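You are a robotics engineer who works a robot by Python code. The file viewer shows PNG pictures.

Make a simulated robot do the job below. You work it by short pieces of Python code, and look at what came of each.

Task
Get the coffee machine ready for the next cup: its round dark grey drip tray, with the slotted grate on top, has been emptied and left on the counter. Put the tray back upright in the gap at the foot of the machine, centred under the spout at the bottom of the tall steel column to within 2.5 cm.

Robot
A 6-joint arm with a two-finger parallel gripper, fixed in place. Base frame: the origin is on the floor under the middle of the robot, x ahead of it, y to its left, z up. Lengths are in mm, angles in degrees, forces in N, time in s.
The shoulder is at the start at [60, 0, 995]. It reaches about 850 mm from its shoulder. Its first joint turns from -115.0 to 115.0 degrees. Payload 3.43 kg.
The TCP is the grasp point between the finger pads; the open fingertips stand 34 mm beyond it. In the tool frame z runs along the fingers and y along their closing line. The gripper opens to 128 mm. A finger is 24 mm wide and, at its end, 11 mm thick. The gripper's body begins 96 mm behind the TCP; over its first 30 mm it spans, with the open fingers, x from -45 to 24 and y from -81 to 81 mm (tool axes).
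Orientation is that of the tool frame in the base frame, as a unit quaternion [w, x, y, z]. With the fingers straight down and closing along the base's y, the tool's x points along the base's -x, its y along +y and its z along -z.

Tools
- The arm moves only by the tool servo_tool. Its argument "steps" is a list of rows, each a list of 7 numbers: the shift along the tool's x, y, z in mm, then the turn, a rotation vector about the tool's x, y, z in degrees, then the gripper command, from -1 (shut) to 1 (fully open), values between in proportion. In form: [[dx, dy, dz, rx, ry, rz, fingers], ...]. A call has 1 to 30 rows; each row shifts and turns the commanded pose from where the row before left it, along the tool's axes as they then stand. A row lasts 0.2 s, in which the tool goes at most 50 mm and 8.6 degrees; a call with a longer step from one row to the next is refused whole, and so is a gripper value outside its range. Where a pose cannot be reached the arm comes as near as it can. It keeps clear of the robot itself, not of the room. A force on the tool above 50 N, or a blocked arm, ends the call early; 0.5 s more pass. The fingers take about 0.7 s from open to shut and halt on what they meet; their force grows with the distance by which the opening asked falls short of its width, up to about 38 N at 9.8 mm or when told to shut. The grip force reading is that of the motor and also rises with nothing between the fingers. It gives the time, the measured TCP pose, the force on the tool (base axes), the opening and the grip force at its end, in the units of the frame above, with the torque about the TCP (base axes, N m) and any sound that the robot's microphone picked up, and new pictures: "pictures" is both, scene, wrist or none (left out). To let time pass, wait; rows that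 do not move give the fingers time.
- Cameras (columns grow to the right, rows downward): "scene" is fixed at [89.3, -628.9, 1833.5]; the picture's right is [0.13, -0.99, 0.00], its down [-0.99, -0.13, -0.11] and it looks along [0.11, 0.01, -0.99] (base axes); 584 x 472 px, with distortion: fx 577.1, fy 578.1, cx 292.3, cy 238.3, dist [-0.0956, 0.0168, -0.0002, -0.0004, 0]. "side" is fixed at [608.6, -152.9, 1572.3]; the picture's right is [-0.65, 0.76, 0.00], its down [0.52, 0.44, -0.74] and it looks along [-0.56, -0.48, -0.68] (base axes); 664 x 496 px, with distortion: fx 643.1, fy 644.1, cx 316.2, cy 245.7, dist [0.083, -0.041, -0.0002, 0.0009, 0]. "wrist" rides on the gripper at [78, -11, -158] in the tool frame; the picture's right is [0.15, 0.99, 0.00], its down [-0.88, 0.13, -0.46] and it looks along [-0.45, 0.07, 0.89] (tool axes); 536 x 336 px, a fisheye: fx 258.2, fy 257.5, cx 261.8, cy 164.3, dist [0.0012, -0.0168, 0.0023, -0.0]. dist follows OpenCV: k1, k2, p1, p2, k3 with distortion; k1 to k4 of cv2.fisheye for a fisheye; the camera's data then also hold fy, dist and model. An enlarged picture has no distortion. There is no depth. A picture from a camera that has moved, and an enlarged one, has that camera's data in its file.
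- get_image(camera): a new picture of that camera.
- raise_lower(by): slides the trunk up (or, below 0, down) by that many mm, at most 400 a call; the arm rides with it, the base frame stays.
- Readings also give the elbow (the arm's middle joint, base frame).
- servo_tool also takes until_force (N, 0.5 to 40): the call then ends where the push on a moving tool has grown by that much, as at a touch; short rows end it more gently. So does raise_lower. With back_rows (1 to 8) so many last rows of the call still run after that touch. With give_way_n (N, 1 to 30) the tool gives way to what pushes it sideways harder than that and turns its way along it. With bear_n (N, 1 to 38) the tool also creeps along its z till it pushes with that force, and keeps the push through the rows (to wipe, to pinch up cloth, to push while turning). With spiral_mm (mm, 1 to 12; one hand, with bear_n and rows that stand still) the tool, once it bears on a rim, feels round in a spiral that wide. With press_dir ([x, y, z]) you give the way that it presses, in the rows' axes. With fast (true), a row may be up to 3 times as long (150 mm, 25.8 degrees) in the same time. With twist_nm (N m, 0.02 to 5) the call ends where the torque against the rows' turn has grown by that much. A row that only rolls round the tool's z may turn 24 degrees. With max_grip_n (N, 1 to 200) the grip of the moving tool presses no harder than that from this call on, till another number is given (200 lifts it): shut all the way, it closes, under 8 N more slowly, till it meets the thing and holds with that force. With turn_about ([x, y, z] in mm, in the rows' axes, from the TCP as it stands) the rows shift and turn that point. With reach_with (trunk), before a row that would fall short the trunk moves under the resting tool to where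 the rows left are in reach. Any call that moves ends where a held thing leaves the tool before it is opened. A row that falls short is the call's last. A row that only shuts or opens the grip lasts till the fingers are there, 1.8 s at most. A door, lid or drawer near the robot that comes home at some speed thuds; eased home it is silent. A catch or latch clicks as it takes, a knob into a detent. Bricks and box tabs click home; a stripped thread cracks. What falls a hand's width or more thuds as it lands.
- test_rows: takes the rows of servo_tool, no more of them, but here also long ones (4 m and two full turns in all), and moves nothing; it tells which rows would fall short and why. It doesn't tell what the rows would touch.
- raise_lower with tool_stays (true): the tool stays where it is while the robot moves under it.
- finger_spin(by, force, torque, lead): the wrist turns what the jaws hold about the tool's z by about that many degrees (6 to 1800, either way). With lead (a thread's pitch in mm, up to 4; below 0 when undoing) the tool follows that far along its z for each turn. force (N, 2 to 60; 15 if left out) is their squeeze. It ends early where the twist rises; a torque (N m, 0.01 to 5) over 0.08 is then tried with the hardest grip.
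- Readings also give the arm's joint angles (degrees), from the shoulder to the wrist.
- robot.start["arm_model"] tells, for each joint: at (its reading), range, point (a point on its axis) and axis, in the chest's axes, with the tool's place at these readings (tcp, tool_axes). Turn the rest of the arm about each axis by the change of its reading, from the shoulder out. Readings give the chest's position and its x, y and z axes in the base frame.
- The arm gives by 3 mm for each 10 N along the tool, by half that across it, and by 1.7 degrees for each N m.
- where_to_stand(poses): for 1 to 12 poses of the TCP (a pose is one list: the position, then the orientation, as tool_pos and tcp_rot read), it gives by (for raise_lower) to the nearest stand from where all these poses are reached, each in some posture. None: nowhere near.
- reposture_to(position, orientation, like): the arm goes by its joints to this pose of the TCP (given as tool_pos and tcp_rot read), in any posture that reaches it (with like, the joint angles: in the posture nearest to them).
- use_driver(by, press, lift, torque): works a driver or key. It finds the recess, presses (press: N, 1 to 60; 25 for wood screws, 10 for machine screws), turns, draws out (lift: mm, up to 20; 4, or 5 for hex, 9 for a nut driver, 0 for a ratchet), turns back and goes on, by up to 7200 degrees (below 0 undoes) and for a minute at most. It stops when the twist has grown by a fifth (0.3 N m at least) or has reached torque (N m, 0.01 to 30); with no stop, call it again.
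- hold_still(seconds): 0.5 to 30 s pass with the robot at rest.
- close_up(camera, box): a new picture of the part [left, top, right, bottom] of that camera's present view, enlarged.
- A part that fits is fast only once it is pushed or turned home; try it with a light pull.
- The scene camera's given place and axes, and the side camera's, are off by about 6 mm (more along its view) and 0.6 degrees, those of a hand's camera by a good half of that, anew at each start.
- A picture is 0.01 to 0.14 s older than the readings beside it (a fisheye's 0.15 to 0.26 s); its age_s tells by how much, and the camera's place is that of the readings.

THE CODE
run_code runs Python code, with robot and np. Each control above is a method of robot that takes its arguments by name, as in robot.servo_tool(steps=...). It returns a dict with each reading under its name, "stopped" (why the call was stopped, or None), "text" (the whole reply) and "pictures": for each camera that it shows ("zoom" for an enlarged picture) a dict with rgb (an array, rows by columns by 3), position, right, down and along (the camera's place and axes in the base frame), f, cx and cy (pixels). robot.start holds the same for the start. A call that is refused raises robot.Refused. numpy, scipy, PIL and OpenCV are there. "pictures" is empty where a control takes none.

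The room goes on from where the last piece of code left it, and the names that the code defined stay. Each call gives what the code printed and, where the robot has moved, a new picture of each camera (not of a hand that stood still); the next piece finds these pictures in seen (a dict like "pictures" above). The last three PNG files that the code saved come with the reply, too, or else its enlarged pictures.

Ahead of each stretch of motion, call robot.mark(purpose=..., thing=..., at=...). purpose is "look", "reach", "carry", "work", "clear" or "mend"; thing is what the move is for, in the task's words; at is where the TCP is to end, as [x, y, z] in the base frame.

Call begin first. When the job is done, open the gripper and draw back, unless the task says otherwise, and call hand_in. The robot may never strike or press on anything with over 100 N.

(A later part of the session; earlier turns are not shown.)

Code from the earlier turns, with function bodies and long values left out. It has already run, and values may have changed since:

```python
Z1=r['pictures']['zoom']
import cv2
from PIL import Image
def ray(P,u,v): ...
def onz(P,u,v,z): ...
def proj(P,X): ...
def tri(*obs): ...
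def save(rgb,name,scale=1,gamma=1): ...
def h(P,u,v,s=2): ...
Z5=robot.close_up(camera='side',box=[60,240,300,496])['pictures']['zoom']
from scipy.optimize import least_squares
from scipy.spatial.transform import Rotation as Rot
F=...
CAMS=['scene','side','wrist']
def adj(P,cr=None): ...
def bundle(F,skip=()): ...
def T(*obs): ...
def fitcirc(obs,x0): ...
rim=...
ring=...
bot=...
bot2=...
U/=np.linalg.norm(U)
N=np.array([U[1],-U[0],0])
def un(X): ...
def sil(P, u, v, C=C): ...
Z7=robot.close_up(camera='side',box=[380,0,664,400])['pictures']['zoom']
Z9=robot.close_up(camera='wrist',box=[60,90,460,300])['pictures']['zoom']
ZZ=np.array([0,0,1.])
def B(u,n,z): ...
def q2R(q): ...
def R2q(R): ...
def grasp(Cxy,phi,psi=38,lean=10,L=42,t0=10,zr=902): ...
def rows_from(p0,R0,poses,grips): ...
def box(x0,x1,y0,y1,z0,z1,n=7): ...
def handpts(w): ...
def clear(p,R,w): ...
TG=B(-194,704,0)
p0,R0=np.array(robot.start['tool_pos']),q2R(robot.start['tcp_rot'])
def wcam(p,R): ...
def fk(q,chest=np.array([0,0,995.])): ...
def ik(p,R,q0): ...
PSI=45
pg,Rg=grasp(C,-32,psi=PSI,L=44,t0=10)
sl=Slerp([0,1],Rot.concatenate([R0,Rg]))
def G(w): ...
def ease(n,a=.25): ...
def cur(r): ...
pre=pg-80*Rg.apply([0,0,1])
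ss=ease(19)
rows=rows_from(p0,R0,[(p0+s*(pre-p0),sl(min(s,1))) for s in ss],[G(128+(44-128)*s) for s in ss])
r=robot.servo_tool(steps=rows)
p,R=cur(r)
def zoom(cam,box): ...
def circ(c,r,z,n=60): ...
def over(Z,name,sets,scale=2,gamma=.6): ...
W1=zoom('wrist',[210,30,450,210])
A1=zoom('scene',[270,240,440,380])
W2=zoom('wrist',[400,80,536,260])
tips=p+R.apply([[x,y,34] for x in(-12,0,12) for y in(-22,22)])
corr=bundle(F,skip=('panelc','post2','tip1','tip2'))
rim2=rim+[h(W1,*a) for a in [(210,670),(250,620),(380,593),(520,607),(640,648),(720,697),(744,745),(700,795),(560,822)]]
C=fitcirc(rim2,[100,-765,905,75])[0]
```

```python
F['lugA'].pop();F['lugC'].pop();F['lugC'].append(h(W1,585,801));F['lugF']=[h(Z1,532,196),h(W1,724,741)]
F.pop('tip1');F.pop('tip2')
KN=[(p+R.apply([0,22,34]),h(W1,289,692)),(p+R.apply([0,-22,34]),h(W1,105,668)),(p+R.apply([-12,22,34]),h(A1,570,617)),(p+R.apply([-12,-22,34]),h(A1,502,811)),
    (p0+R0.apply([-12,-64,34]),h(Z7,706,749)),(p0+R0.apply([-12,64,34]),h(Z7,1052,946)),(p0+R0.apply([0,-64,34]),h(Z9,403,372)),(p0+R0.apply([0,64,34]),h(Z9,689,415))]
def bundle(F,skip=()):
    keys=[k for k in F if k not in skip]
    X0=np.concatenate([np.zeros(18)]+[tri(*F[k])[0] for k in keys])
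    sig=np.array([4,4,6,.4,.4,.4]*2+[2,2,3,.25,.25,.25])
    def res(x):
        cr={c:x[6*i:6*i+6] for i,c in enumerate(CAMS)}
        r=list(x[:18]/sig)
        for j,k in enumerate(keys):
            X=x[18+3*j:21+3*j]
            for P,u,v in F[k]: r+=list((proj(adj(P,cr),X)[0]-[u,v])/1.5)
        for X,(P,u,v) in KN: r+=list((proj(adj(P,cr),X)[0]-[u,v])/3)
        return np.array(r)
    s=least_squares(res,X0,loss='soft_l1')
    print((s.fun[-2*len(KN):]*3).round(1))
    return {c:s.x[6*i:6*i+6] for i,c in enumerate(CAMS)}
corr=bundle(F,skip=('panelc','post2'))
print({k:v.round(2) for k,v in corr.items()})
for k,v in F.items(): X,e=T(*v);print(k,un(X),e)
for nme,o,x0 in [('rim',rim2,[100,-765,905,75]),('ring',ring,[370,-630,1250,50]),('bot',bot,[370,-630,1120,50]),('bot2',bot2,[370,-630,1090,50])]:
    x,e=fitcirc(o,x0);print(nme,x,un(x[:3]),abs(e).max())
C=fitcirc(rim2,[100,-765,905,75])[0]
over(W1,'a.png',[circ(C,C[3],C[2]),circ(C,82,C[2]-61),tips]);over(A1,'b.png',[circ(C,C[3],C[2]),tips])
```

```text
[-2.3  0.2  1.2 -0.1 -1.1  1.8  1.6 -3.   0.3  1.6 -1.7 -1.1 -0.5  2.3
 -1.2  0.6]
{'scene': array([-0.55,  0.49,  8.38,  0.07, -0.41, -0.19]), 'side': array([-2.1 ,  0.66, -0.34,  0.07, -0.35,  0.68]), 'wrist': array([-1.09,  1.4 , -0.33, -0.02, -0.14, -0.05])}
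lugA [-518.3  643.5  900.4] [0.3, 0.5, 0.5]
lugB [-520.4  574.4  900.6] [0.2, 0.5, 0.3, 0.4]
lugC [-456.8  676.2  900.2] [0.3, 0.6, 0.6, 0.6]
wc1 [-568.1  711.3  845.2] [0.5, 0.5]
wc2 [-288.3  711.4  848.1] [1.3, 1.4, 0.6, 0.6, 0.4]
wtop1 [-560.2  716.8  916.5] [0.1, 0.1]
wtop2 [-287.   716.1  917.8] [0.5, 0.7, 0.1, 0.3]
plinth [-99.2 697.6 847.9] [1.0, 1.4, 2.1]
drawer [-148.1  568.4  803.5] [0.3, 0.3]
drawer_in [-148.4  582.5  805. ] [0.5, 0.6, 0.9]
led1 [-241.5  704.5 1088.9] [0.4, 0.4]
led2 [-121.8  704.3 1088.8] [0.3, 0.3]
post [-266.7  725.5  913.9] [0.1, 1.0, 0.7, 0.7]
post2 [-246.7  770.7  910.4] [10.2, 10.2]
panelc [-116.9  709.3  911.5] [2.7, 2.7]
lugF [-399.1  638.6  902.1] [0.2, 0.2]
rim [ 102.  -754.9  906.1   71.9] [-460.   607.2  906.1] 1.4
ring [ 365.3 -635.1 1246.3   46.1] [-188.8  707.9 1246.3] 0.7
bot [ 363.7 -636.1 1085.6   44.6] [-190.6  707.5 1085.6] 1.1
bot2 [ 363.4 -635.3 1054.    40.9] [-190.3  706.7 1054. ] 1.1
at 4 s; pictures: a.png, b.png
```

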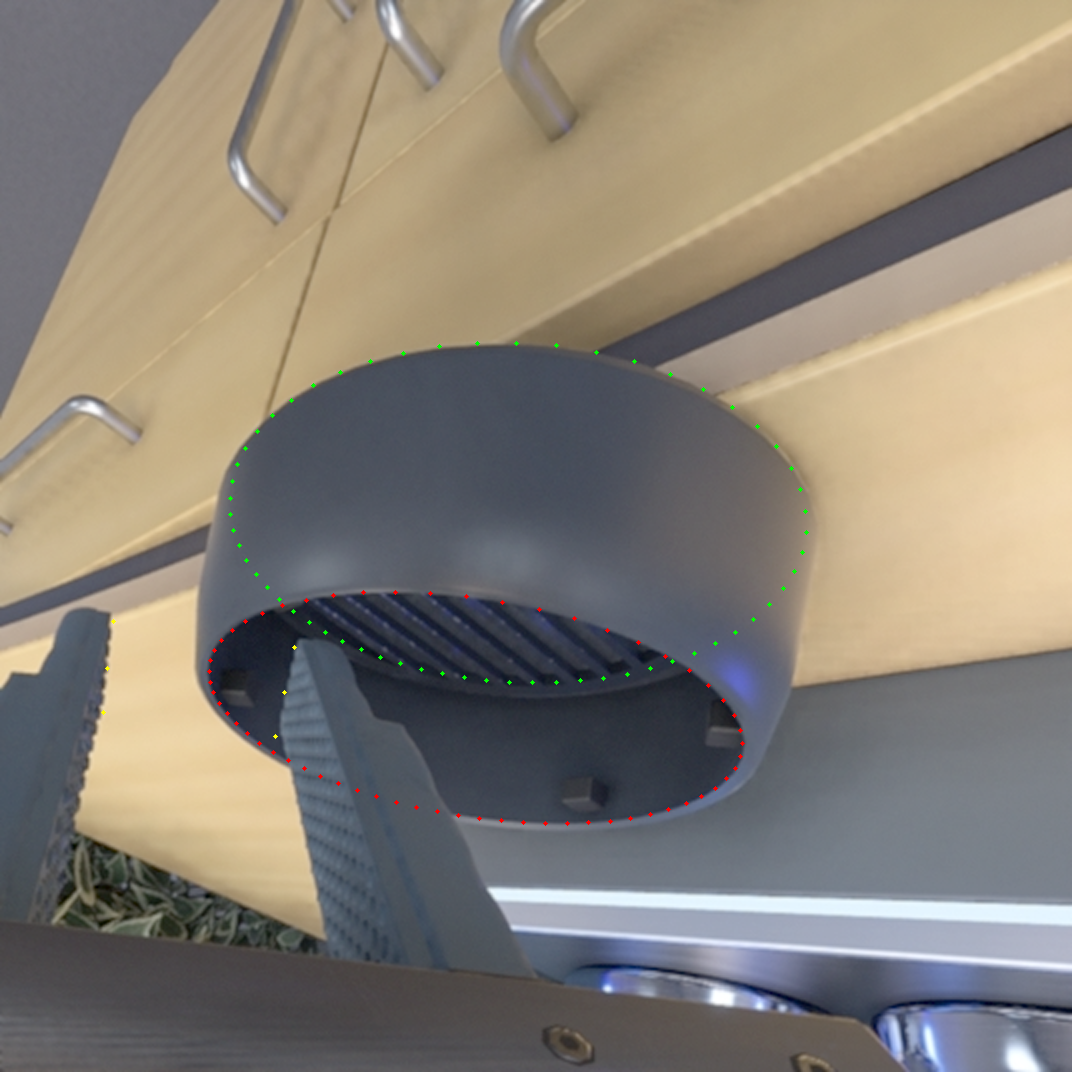

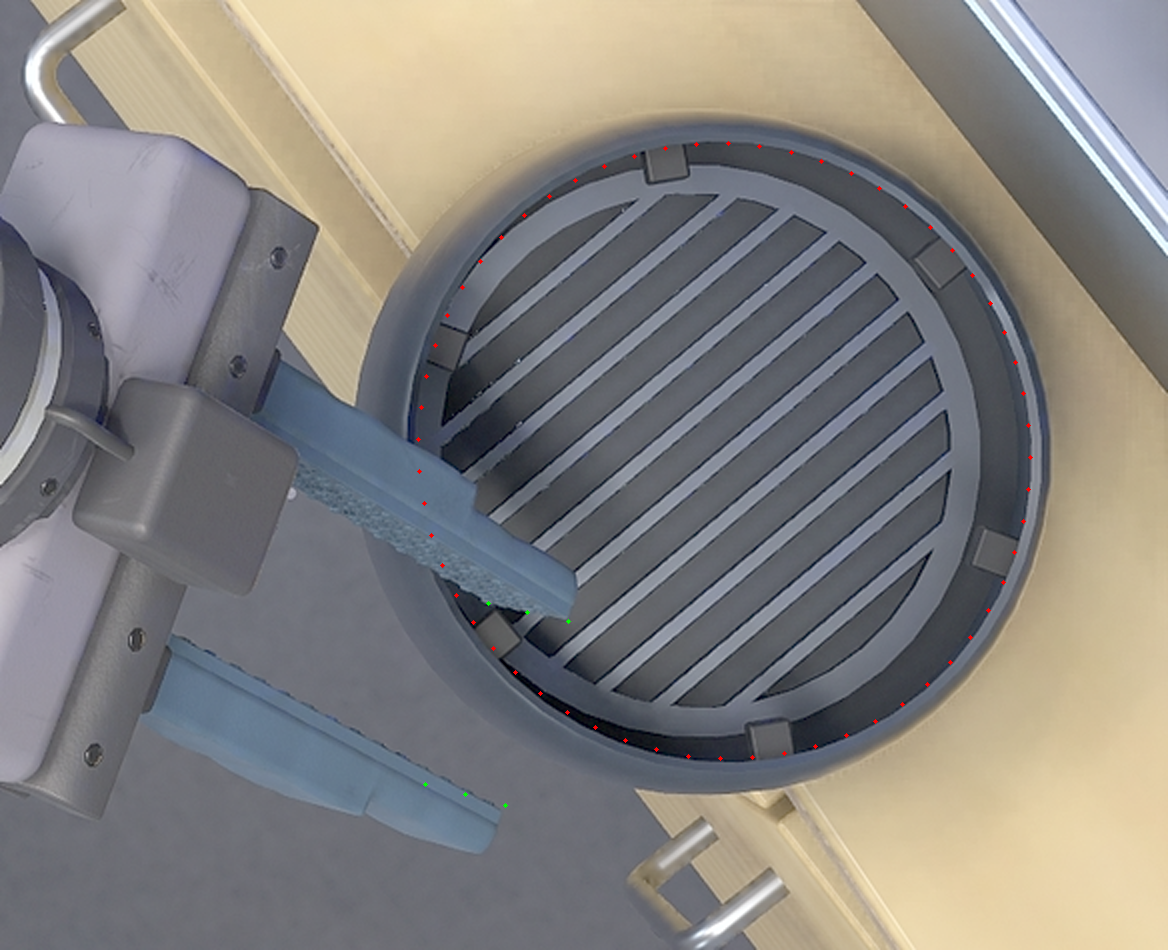

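```python
ZR=906.
pg,Rg=grasp(C,-32,psi=PSI,L=43,t0=10,zr=ZR)
pg=pg+0.8*Rg.apply([0,1,0])
ss=ease(7,.35)
rows=rows_from(p,R,[(p+s*(pg-p),Rg) for s in ss],[G(44-12*s) for s in ss])
r=robot.servo_tool(steps=rows)
p,R=cur(r);print(p-pg,r['force'],r['stopped'])
if r['stopped'] is None and np.linalg.norm(r['force'])<3 and np.linalg.norm(p-pg)<3:
    r=robot.servo_tool(steps=[[0,0,0,0,0,0,-1]])
print(r['text'])
```

```text
[ 0.93171256  0.89142005 -0.59380329] [0.1, -0.4, -0.1] None
time: 6.9
tool_pos: [31.0, -733.4, 898.8]
tcp_rot: [0.169, 0.702, 0.597, -0.351]
force: [0.6, 0.9, -0.8]
mean force: [-0.1, 0.34, 0.1]
torque: [-0.06, 0.25, 0.0]
width: 10.6
grip_force: 37.8
joint angles: [85.6, 57.5, 0.0, 48.7, -34.6, 36.7, 34.9]
elbow: [82.6, -270.4, 1126.2]
joints allow a turn about the tool's z of: [130.0, -200.0]
trunk travel left (down, up): [-675.0, 315.0]
chest position: [1.0, -0.4, 994.5]
chest axes: [[1.0, 0.0, -0.0001], [0.0, 1.0, -0.0001], [0.0001, 0.0001, 1.0]]
at 7 s; pictures: scene, wrist, side
```

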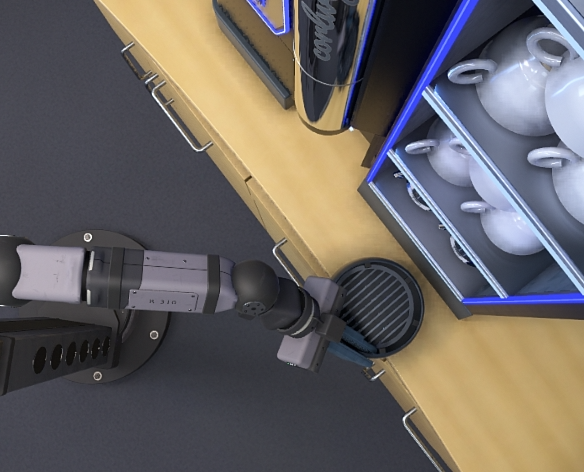

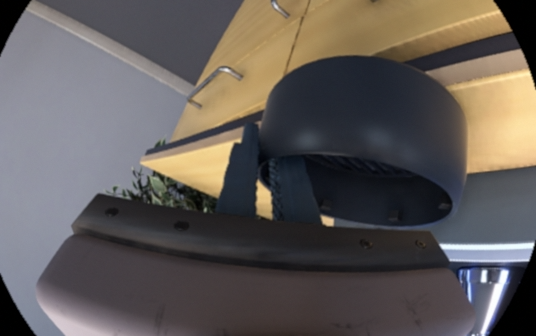

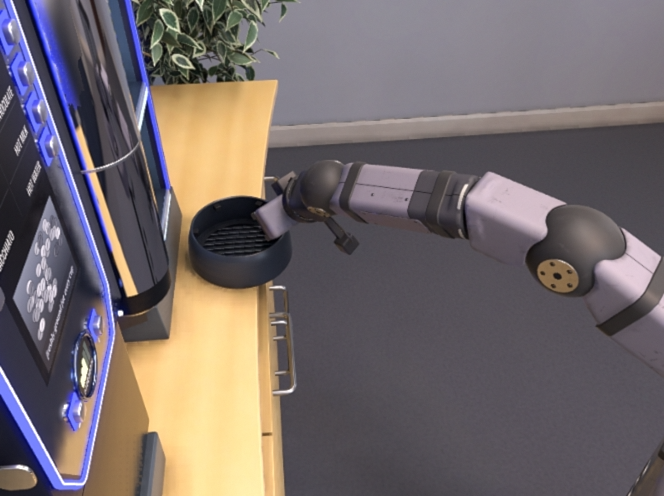

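```python
pG,RG=cur(r)
W3=zoom('wrist',[230,50,470,230]);A2=zoom('scene',[300,235,450,375]);D2=zoom('side',[170,175,320,305])
for Z,n in[(W3,'a.png'),(A2,'b.png'),(D2,'c.png')]: over(Z,n,[circ(C,C[3],C[2]),circ(C,82,C[2]-60)])
```

```text
at 7 s; pictures: a.png, b.png, c.png
```

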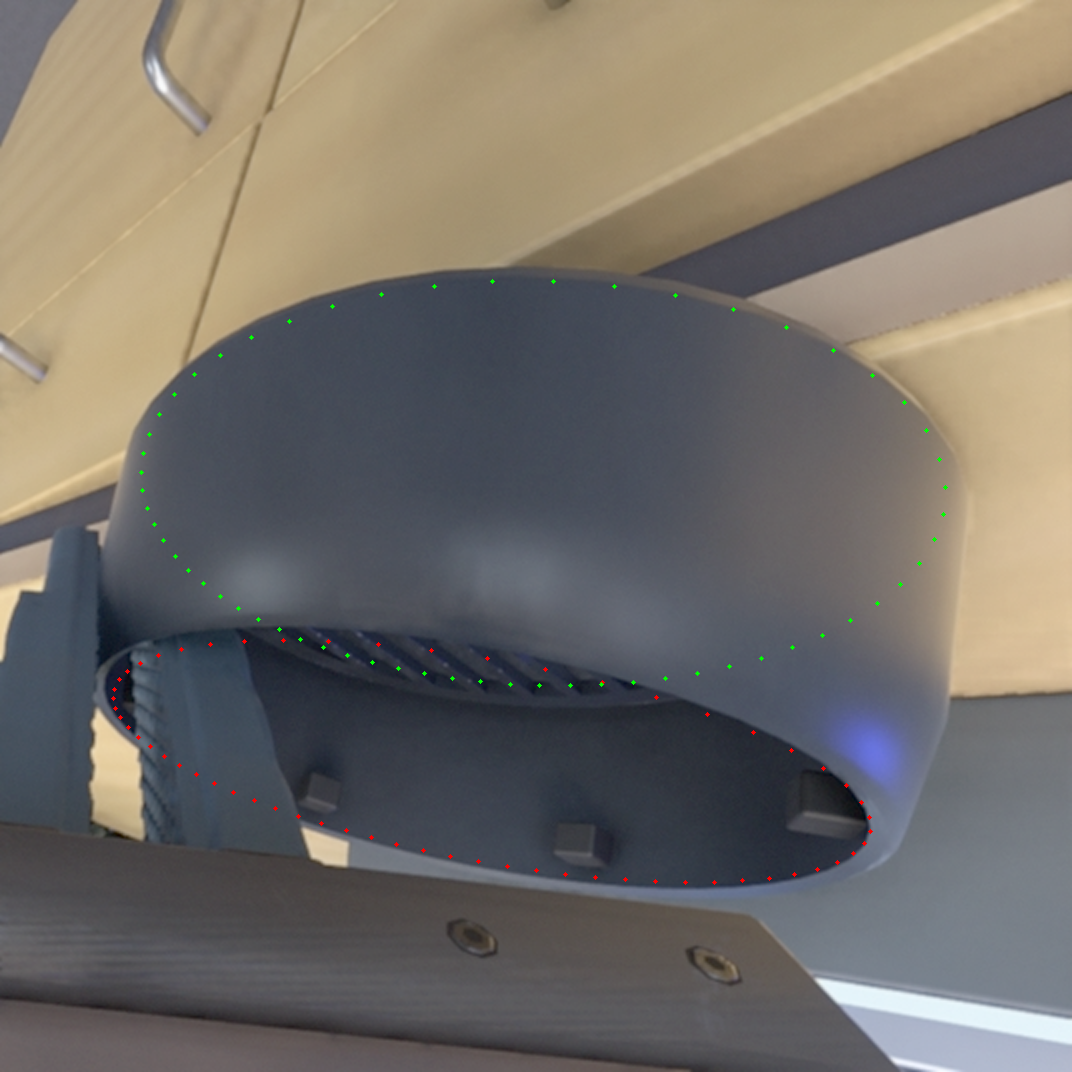

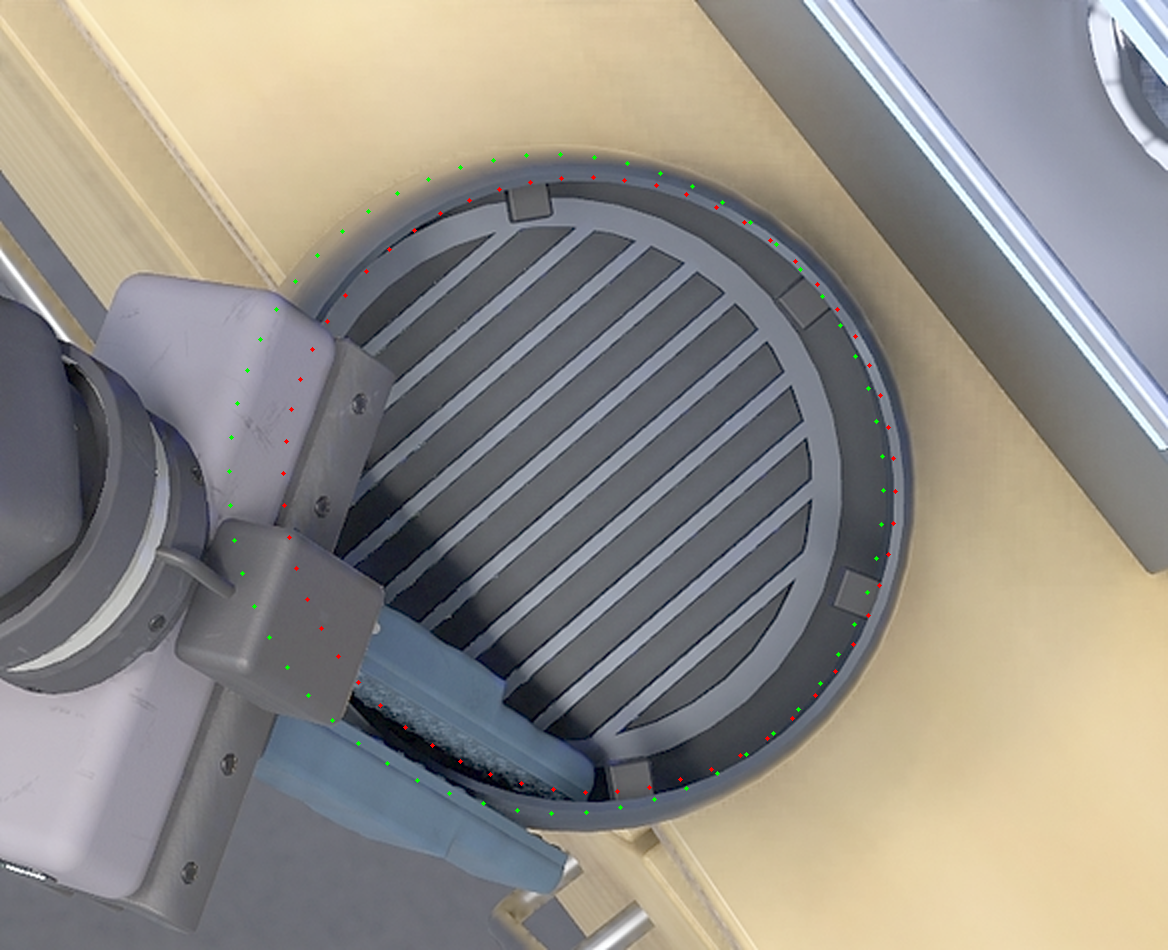

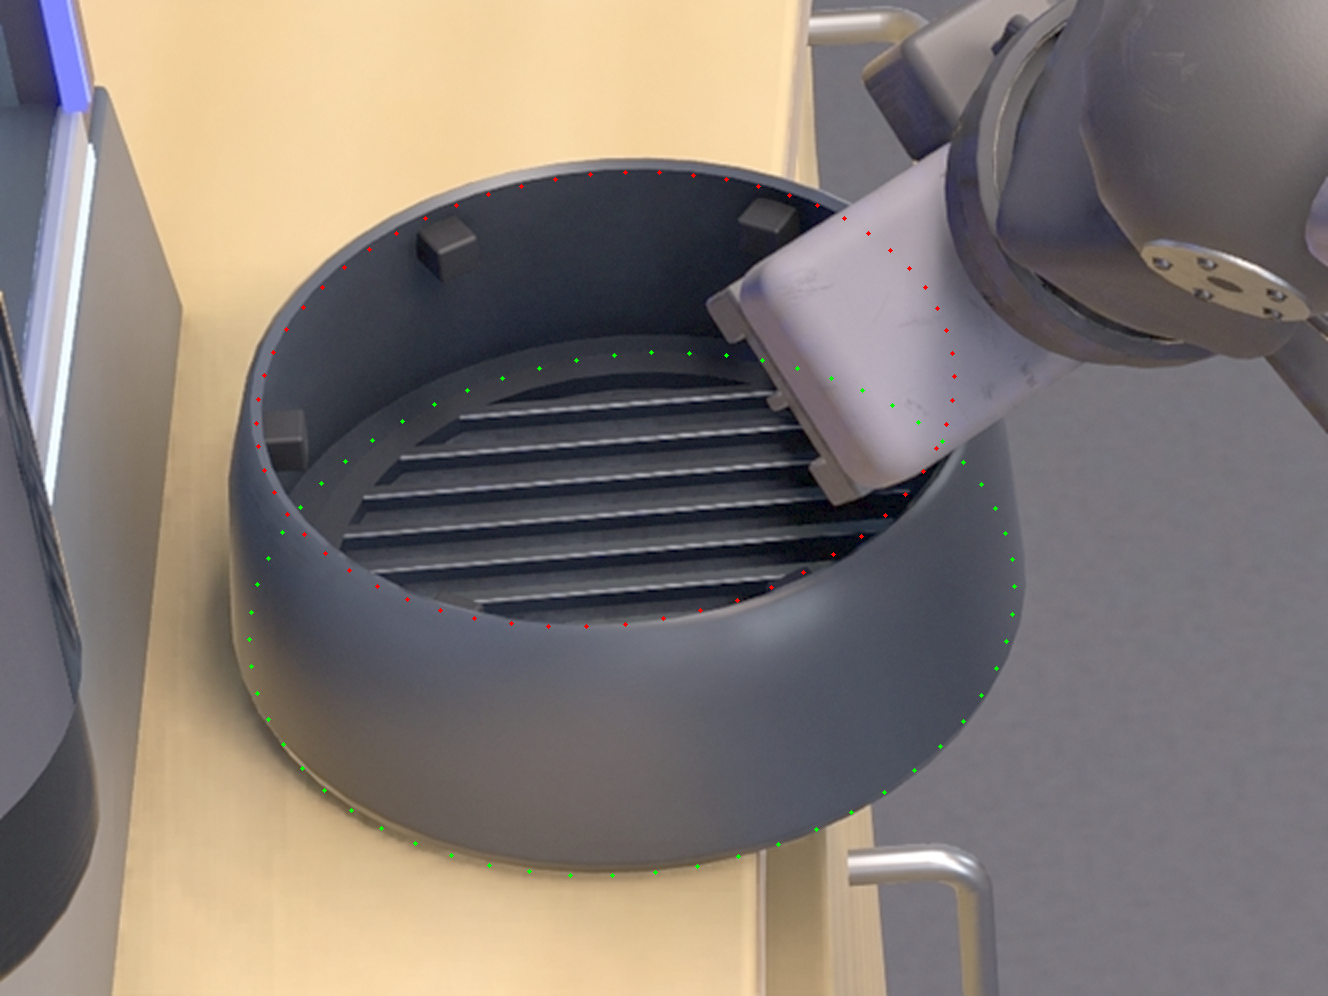

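```python
c0=np.array([C[0],C[1],ZR])+np.array([-1.2,0,1.2])
ct=RG.inv().apply(c0-pG)
yaw=np.degrees((grasp(TG,-50,psi=PSI)[1]*Rg.inv()).as_rotvec())[2];print(yaw,un(c0))
def bez(P,s):
    P=[np.array(a,float) for a in P]
    while len(P)>1:P=[a+(b-a)*s for a,b in zip(P,P[1:])]
    return P[0]
u0=un(c0)
ctrl=[u0,u0+[5,-4,35],[-330,598,ZR+25],[-195,596,ZR+22],[-192,628,ZR+14]]
poses=[]
for s in ease(16,.3):
    c=B(*bez(ctrl,s));Rk=Rot.from_rotvec([0,0,np.radians(yaw*(3*s*s-2*s**3))])*RG
    poses.append((c-Rk.apply(ct),Rk))
rows=rows_from(pG,RG,poses,-1)
robot.mark(purpose='carry',thing='drip tray',at=[float(a) for a in B(-191.5,706,ZR)-Rk.apply(ct)])
r=robot.servo_tool(steps=rows)
print(r['text']);p,R=cur(r);print(p-poses[-1][0])
c=p+R.apply(ct)
W4=zoom('wrist',[230,50,470,230]);A3=zoom('scene',[225,75,385,225]);D3=zoom('side',[120,280,320,450])
for Z,n in[(W4,'a.png'),(A3,'b.png'),(D3,'c.png')]: over(Z,n,[circ(c,C[3],c[2]),circ(c,82,c[2]-60)])
```

```text
18.000000000000004 [-460.8  606.4  907.2]
time: 10.3
tool_pos: [232.9, -580.6, 912.2]
tcp_rot: [0.226, 0.6, 0.698, -0.318]
force: [0.7, -0.4, -2.3]
torque: [-0.01, 0.2, -0.03]
width: 10.6
grip_force: 37.7
joint angles: [64.7, 29.5, 0.0, 96.3, -61.3, 24.7, 67.2]
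elbow: [135.4, -159.2, 1236.8]
joints allow a turn about the tool's z of: [100.0, -240.0]
trunk travel left (down, up): [-675.0, 315.0]
chest position: [1.0, -0.8, 994.5]
chest axes: [[1.0, 0.0, -0.0001], [0.0, 1.0, 0.0003], [0.0001, -0.0003, 1.0]]
[-0.72947169  1.2190399   0.6       ]
at 10 s; pictures: scene, wrist, side, a.png, b.png, c.png
```

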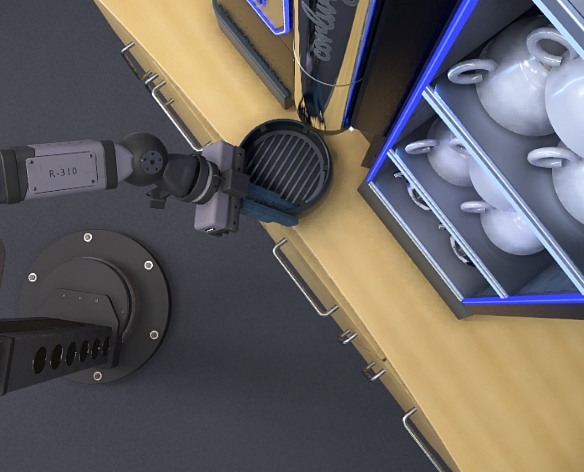

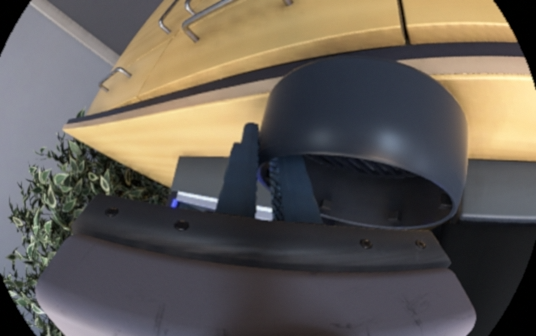

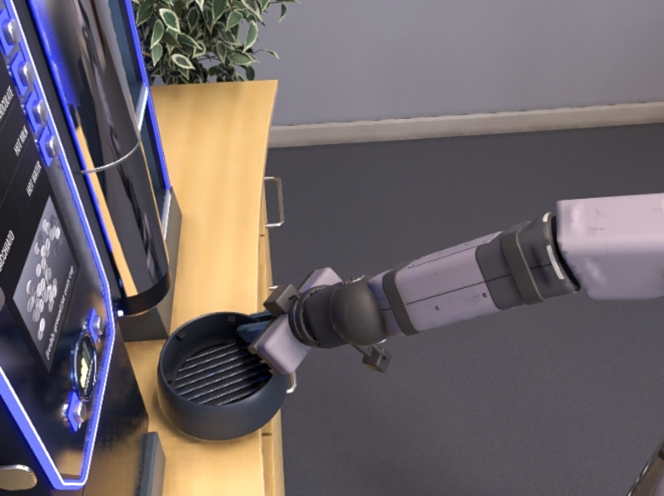

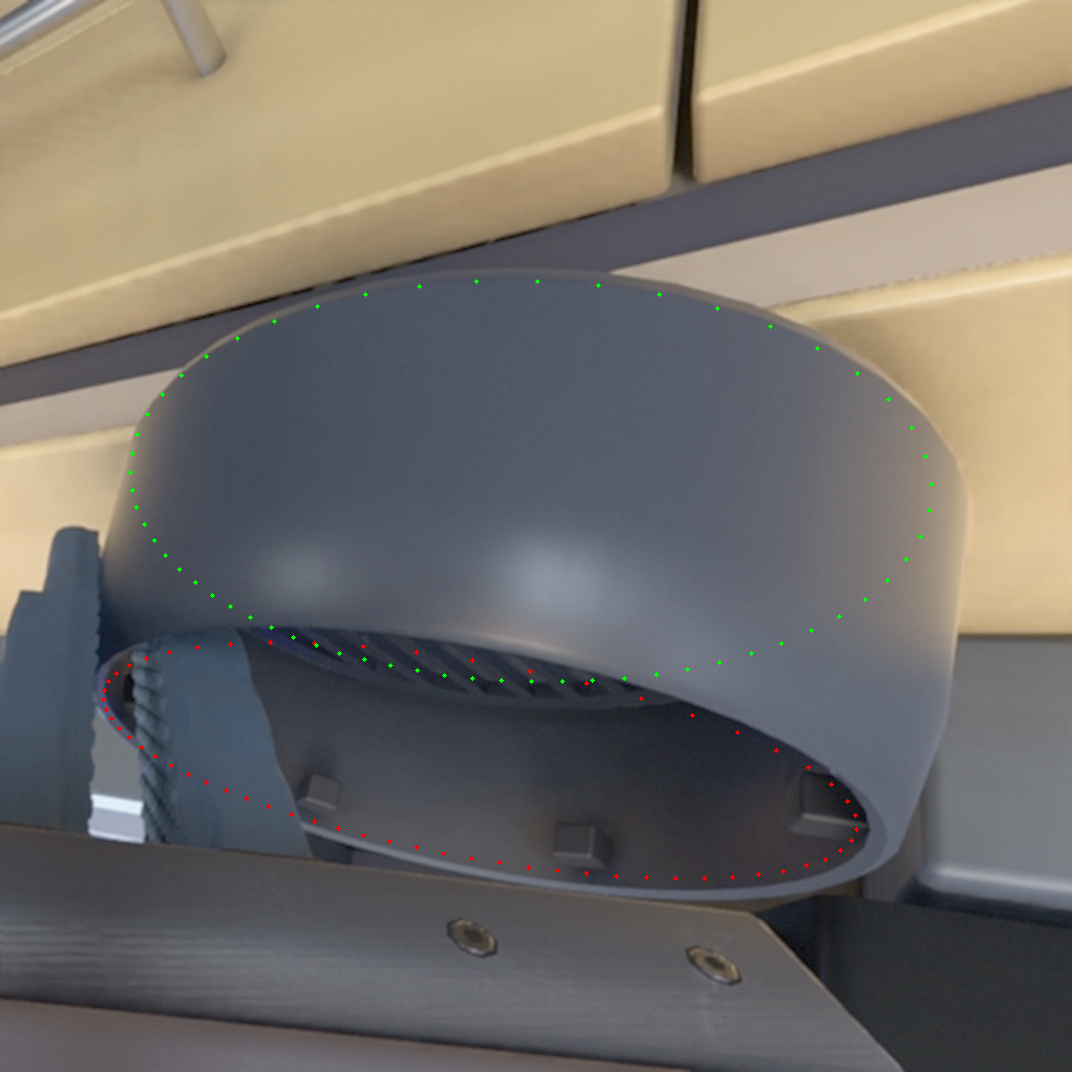

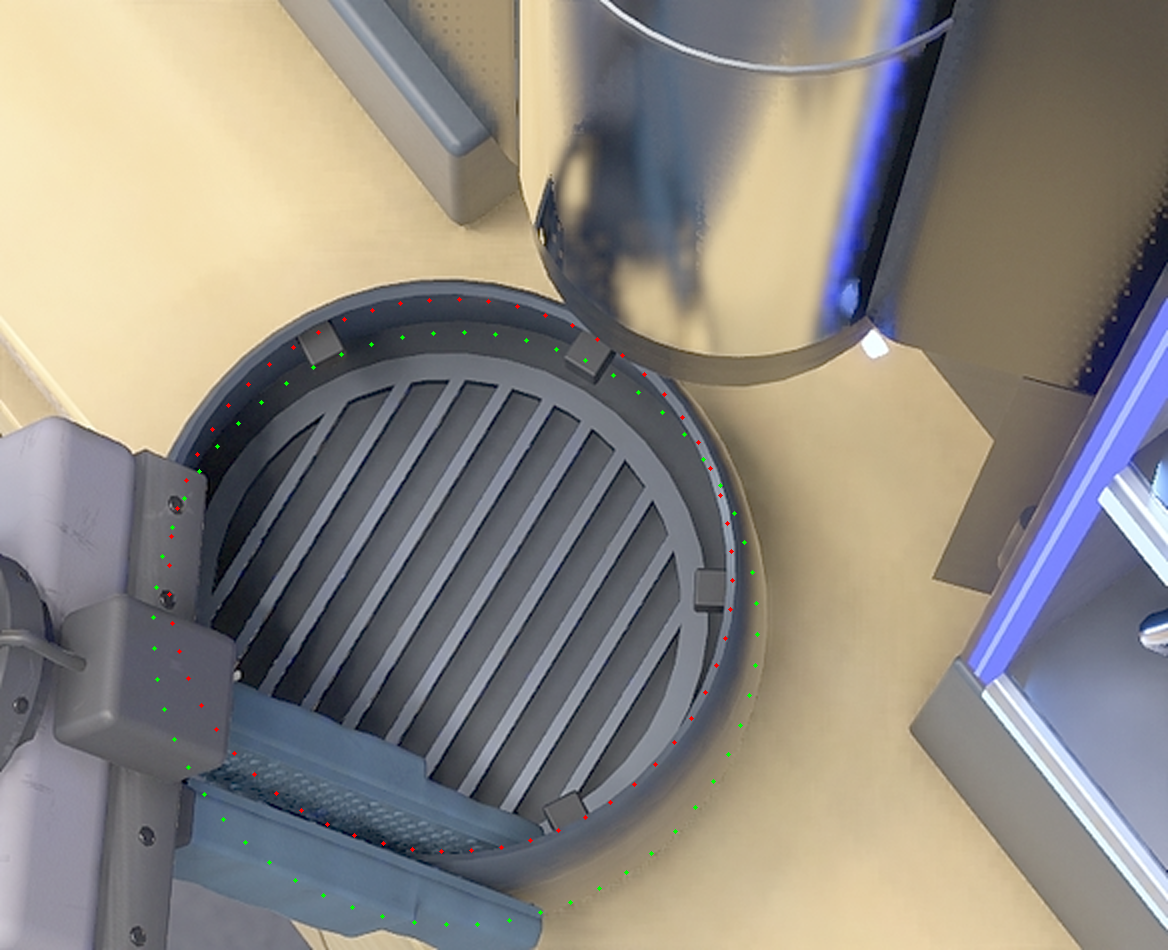

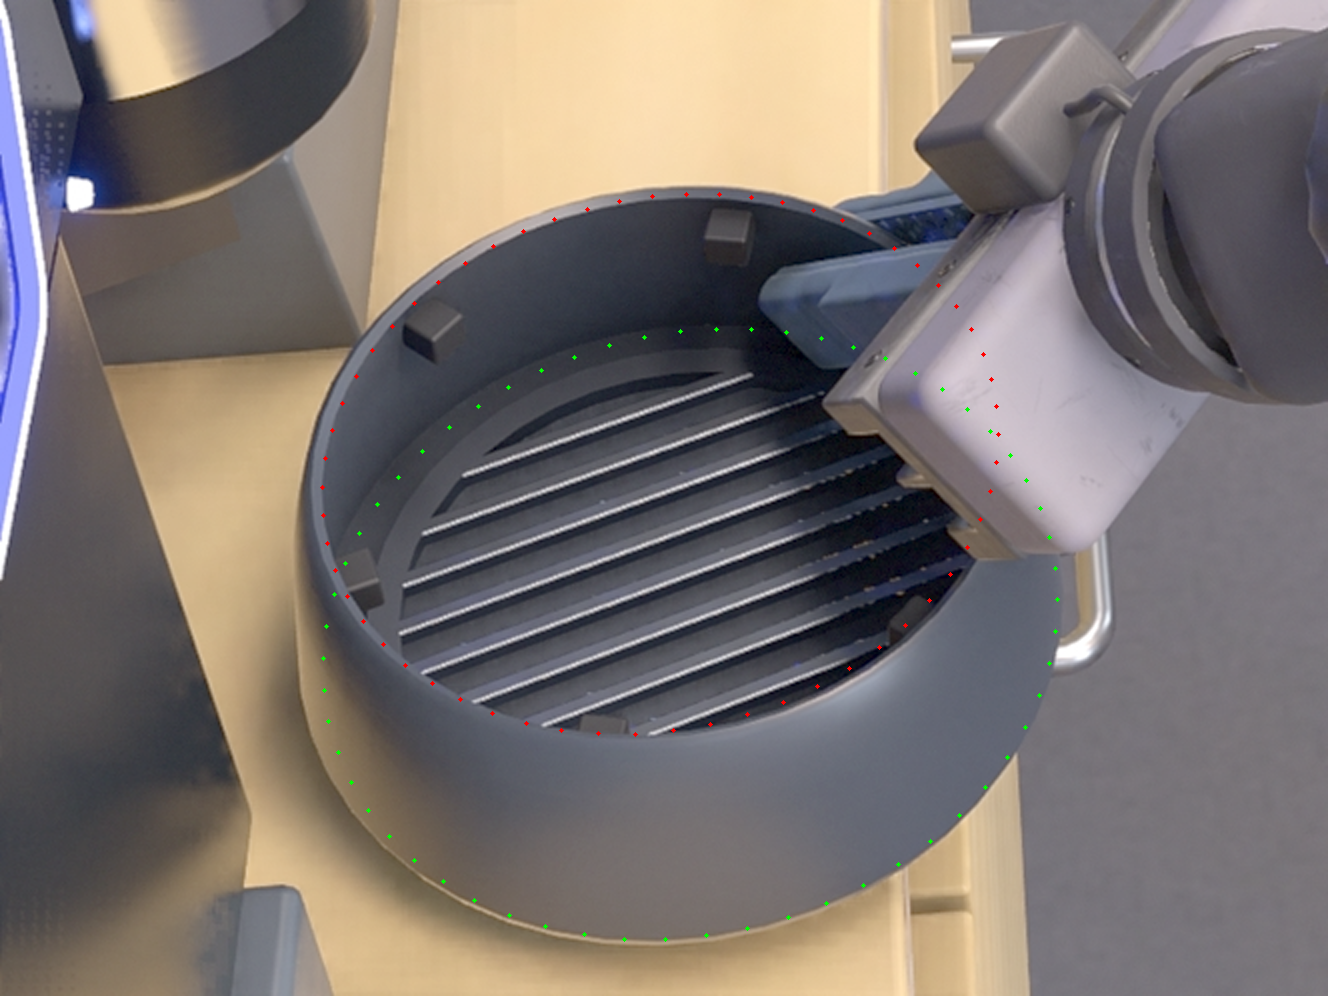

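```python
obs=[h(A3,*a) for a in [(440,295),(330,321),(230,400),(560,316),(660,388),(716,490),(727,580),(700,700),(610,802),(520,842)]]+[h(D3,*a) for a in [(690,197),(800,208),(560,219),(440,284),(360,375),(323,480),(350,600),(450,690),(600,733),(760,715),(880,650),(960,577)]]
obsw=[h(W4,*a) for a in [(108,688),(130,650),(280,627),(450,637),(640,685),(790,752),(868,825),(800,878),(650,888),(450,862),(320,827)]]
def fit3(obs,c):
    obs=[ray(adj(P),u,v) for P,u,v in obs]
    def res(x):
        n=ZZ+x[3]*U+x[4]*N;n/=np.linalg.norm(n)
        return [np.linalg.norm(o+d*((x[:3]-o)@n)/(d@n)-x[:3])-71.9 for o,d in obs]
    s=least_squares(res,np.r_[c,0,0]);return s.x,abs(s.fun).max()
for o in (obs,obs+obsw):
    x,e=fit3(o,c);print(un(x[:3]),np.degrees(x[3:]).round(2),e)
x0,e=fit3(rim2,C[:3]);print('start',un(x0[:3]),np.degrees(x0[3:]).round(2),e)
print(un(c))
for a,b in [((565,810),(730,224)),((712,587),(435,320)),((590,355),(357,568)),((320,342),(604,728))]: print(un(T(h(A3,*a),h(D3,*b))[0]))
print('panel underside corner',un(T(h(Z5,543,700),h(D3,251,819),h(W4,822,895))[0]))
```

```text
[-190.9  625.8  921.4] [-0.41 -1.2 ] 1.0119812781653934
[-190.9  625.7  921.3] [-0.74 -2.05] 1.2821376994383655
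start [-459.9  607.2  906.2] [0.05 0.34] 1.2629954894385378
[-191.6  626.4  921.3]
[-257.5  613.2  916.5]
[-234.4  678.1  917.7]
[-167.4  689.7  919.1]
[-122.7  636.5  919.8]
panel underside corner [-115.4  707.7  912.2]
at 10 s; pictures: none, as the robot has not moved
```

```python
c=x[:3];ct=R.inv().apply(c-p)
nrm=ZZ+np.radians(-.9)*U+np.radians(-1.4)*N;nrm/=np.linalg.norm(nrm)
rv=np.cross(nrm,ZZ)
path=[(630,917,.3),(637,912,.7),(646,909,1),(658,908,1),(670,908,1),(682,908,1),(694,908,1),(702,907.7,1),(706,907,1),(707,905.5,1)]
poses=[]
for n_,z_,s in path:
    Rk=Rot.from_rotvec(rv*s)*R;poses.append((B(-191,n_,z_)-Rk.apply(ct),Rk))
print(clear(*poses[-1],36))
robot.mark(purpose='carry',thing='drip tray',at=[float(a) for a in poses[-1][0]])
r=robot.servo_tool(steps=rows_from(p,R,poses,-1),until_force=7)
print(r['text']);p,R=cur(r);print(p-poses[-1][0])
c=p+R.apply(ct);print(un(c))
W5=zoom('wrist',[230,50,470,230]);A4=zoom('scene',[245,55,405,205]);D4=zoom('side',[80,280,280,450])
for Z,n in[(W5,'a.png'),(A4,'b.png'),(D4,'c.png')]: over(Z,n,[circ(B(-190,707,0),C[3],ZR),circ(B(-190,707,0),82,ZR-60)])
```

```text
{'fing': {'col': 82, 'front': -5, 'counter': 19}, 'body': {'col': 33, 'front': 11, 'counter': 86}, 'wrist': {'col': 34, 'front': 46, 'counter': 120}, 'cam': {'col': 122, 'front': 118, 'counter': 83}}
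time: 14.2
tool_pos: [289.7, -640.2, 899.9]
tcp_rot: [0.214, 0.597, 0.702, -0.323]
force: [0.5, -0.2, -2.3]
torque: [0.08, 0.19, -0.01]
width: 10.5
grip_force: 37.7
joint angles: [61.5, 45.7, 0.0, 70.2, -47.8, 33.8, 52.8]
elbow: [174.0, -209.3, 1173.4]
joints allow a turn about the tool's z of: [120.0, -220.0]
trunk travel left (down, up): [-675.0, 315.0]
chest position: [1.0, -0.7, 994.5]
chest axes: [[1.0, 0.0, -0.0001], [0.0, 1.0, 0.0002], [0.0001, -0.0002, 1.0]]
[-0.25999514 -1.96629544  1.40647473]
[-192.6  708.3  907. ]
at 14 s; pictures: scene, wrist, side, a.png, b.png, c.png
```

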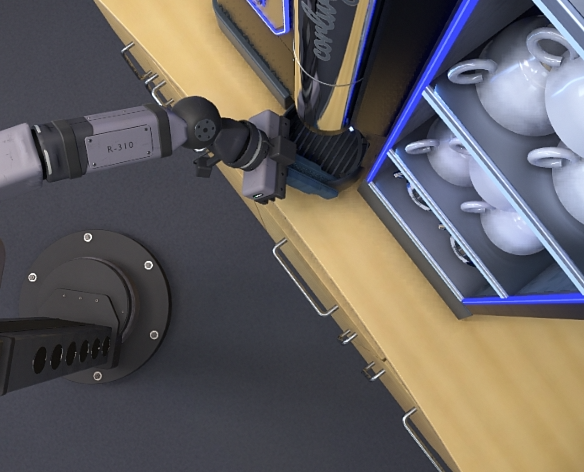

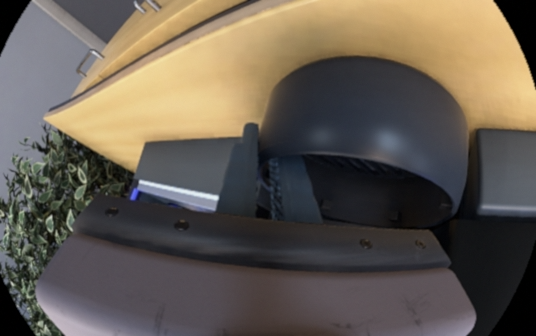

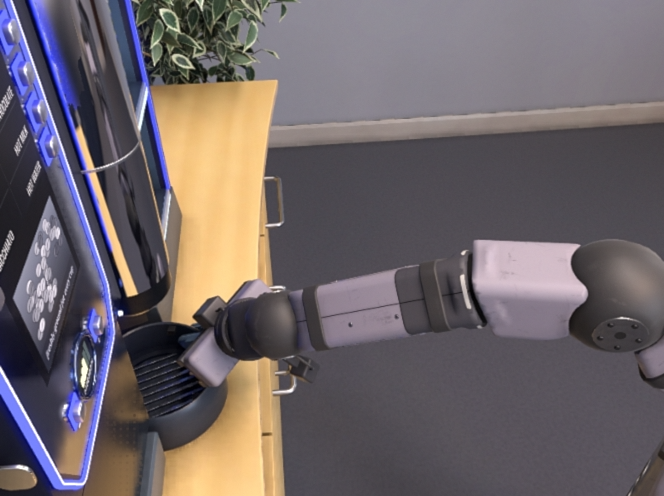

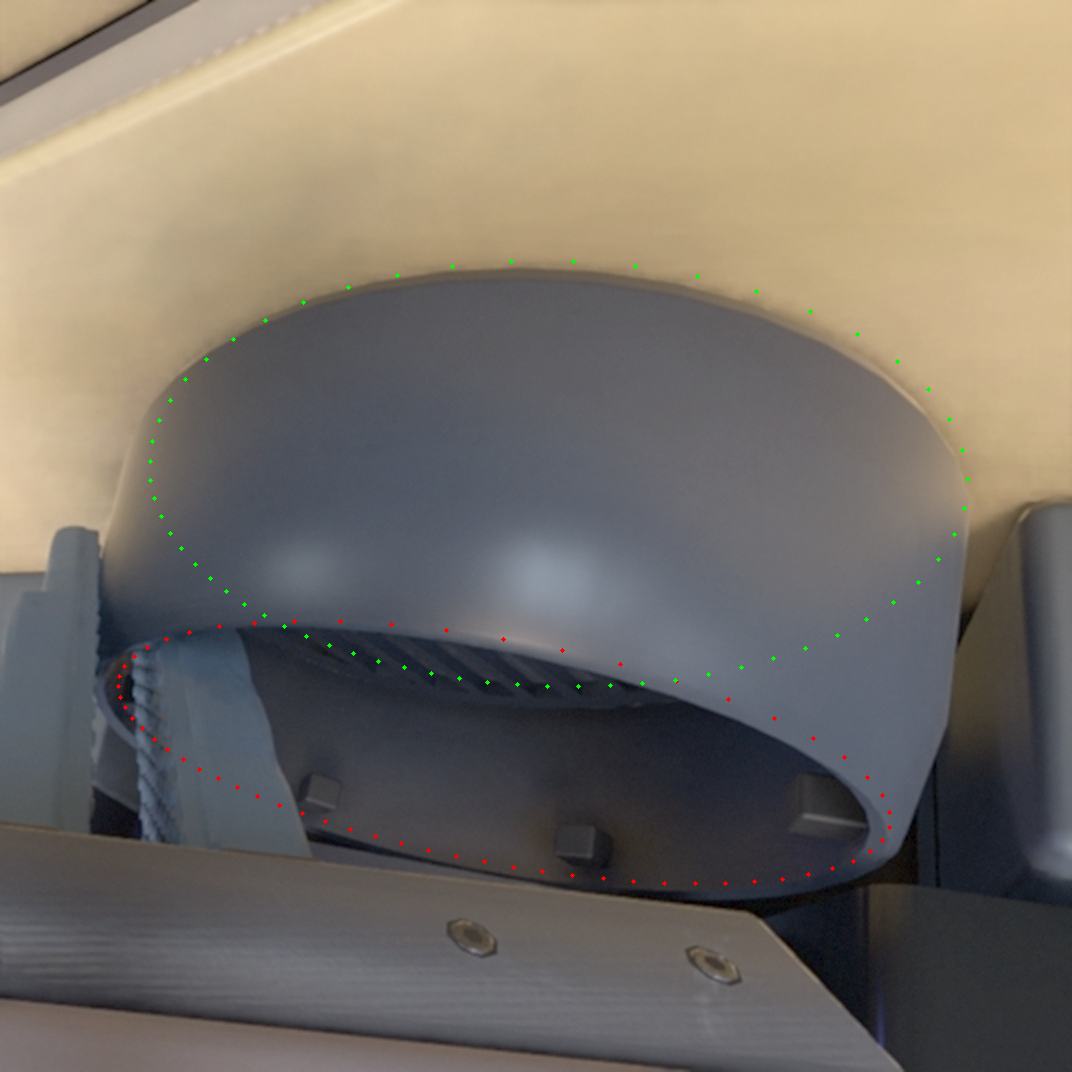

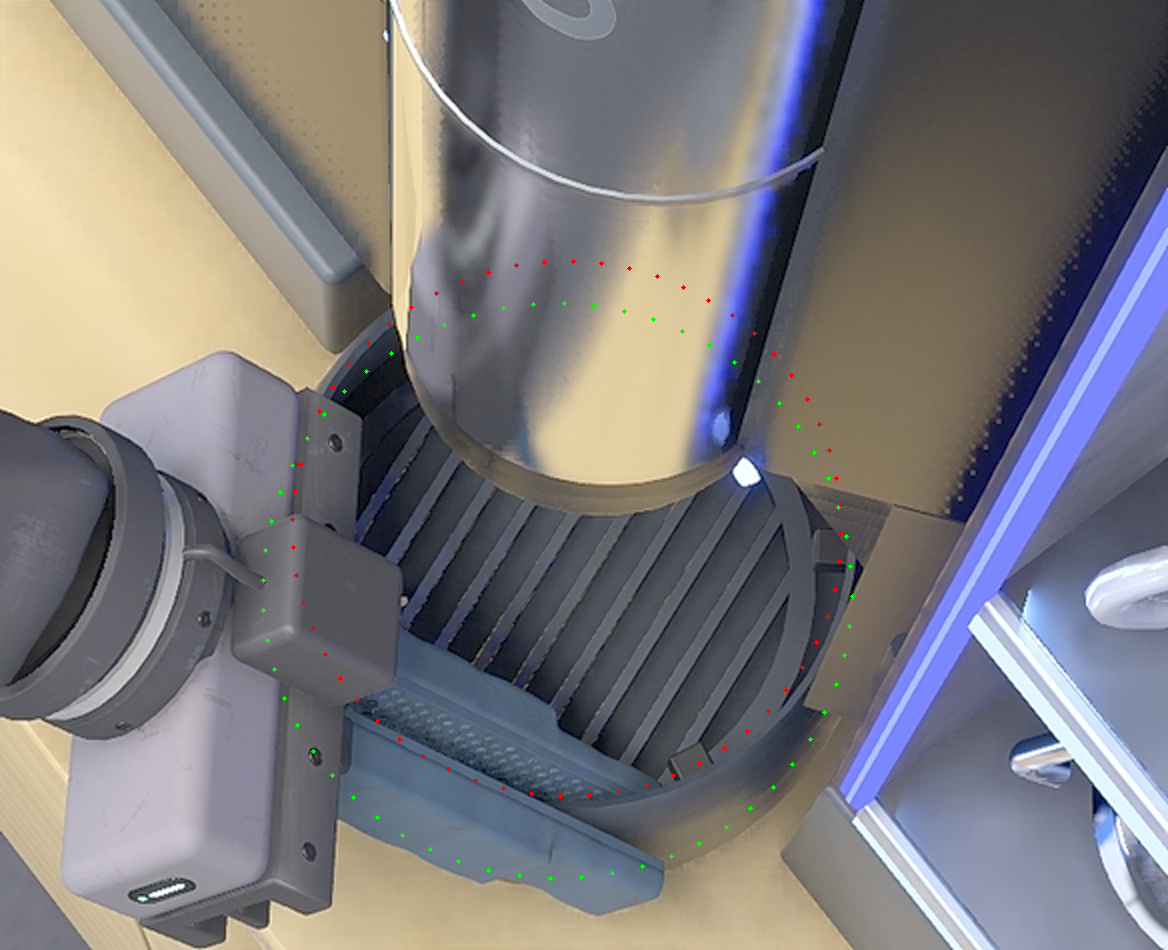

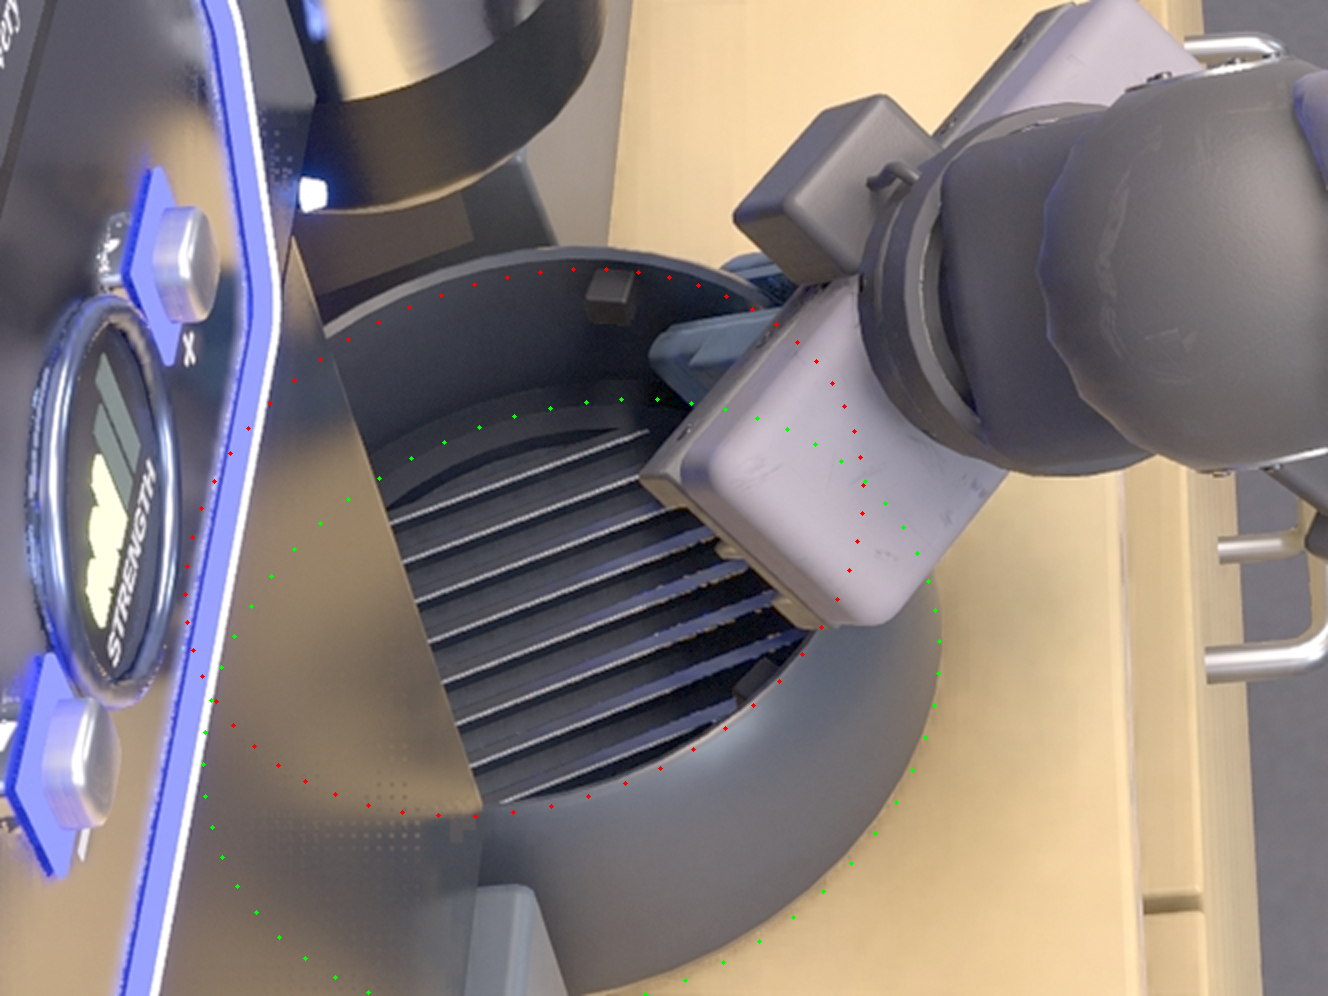

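```python
poses=[(p+B(min(k,2)*.8,-min(k,2)*.5,-1.0*k),R) for k in range(1,6)]
r=robot.servo_tool(steps=rows_from(p,R,poses,-1),until_force=2.5)
print(r['text']);p,R=cur(r);print(un(p+R.apply(ct)))
```

```text
time: 15.2
tool_pos: [289.8, -637.9, 900.6]
tcp_rot: [0.214, 0.598, 0.703, -0.322]
force: [0.0, 1.1, -1.9]
torque: [0.05, 0.23, -0.02]
width: 10.5
grip_force: 38.1
joint angles: [61.4, 45.5, 0.0, 70.7, -47.8, 33.9, 53.0]
elbow: [173.9, -206.3, 1177.8]
joints allow a turn about the tool's z of: [120.0, -220.0]
trunk travel left (down, up): [-675.0, 315.0]
chest position: [1.0, -0.6, 994.5]
chest axes: [[1.0, 0.0, -0.0001], [0.0, 1.0, 0.0001], [0.0001, -0.0001, 1.0]]
stopped in row 3: the force on the tool changed by as much as was asked; the commanded pose now lies on the row's line, as far along as the tool got
[-191.   706.7  907.9]
at 15 s; pictures: scene, wrist, side
```

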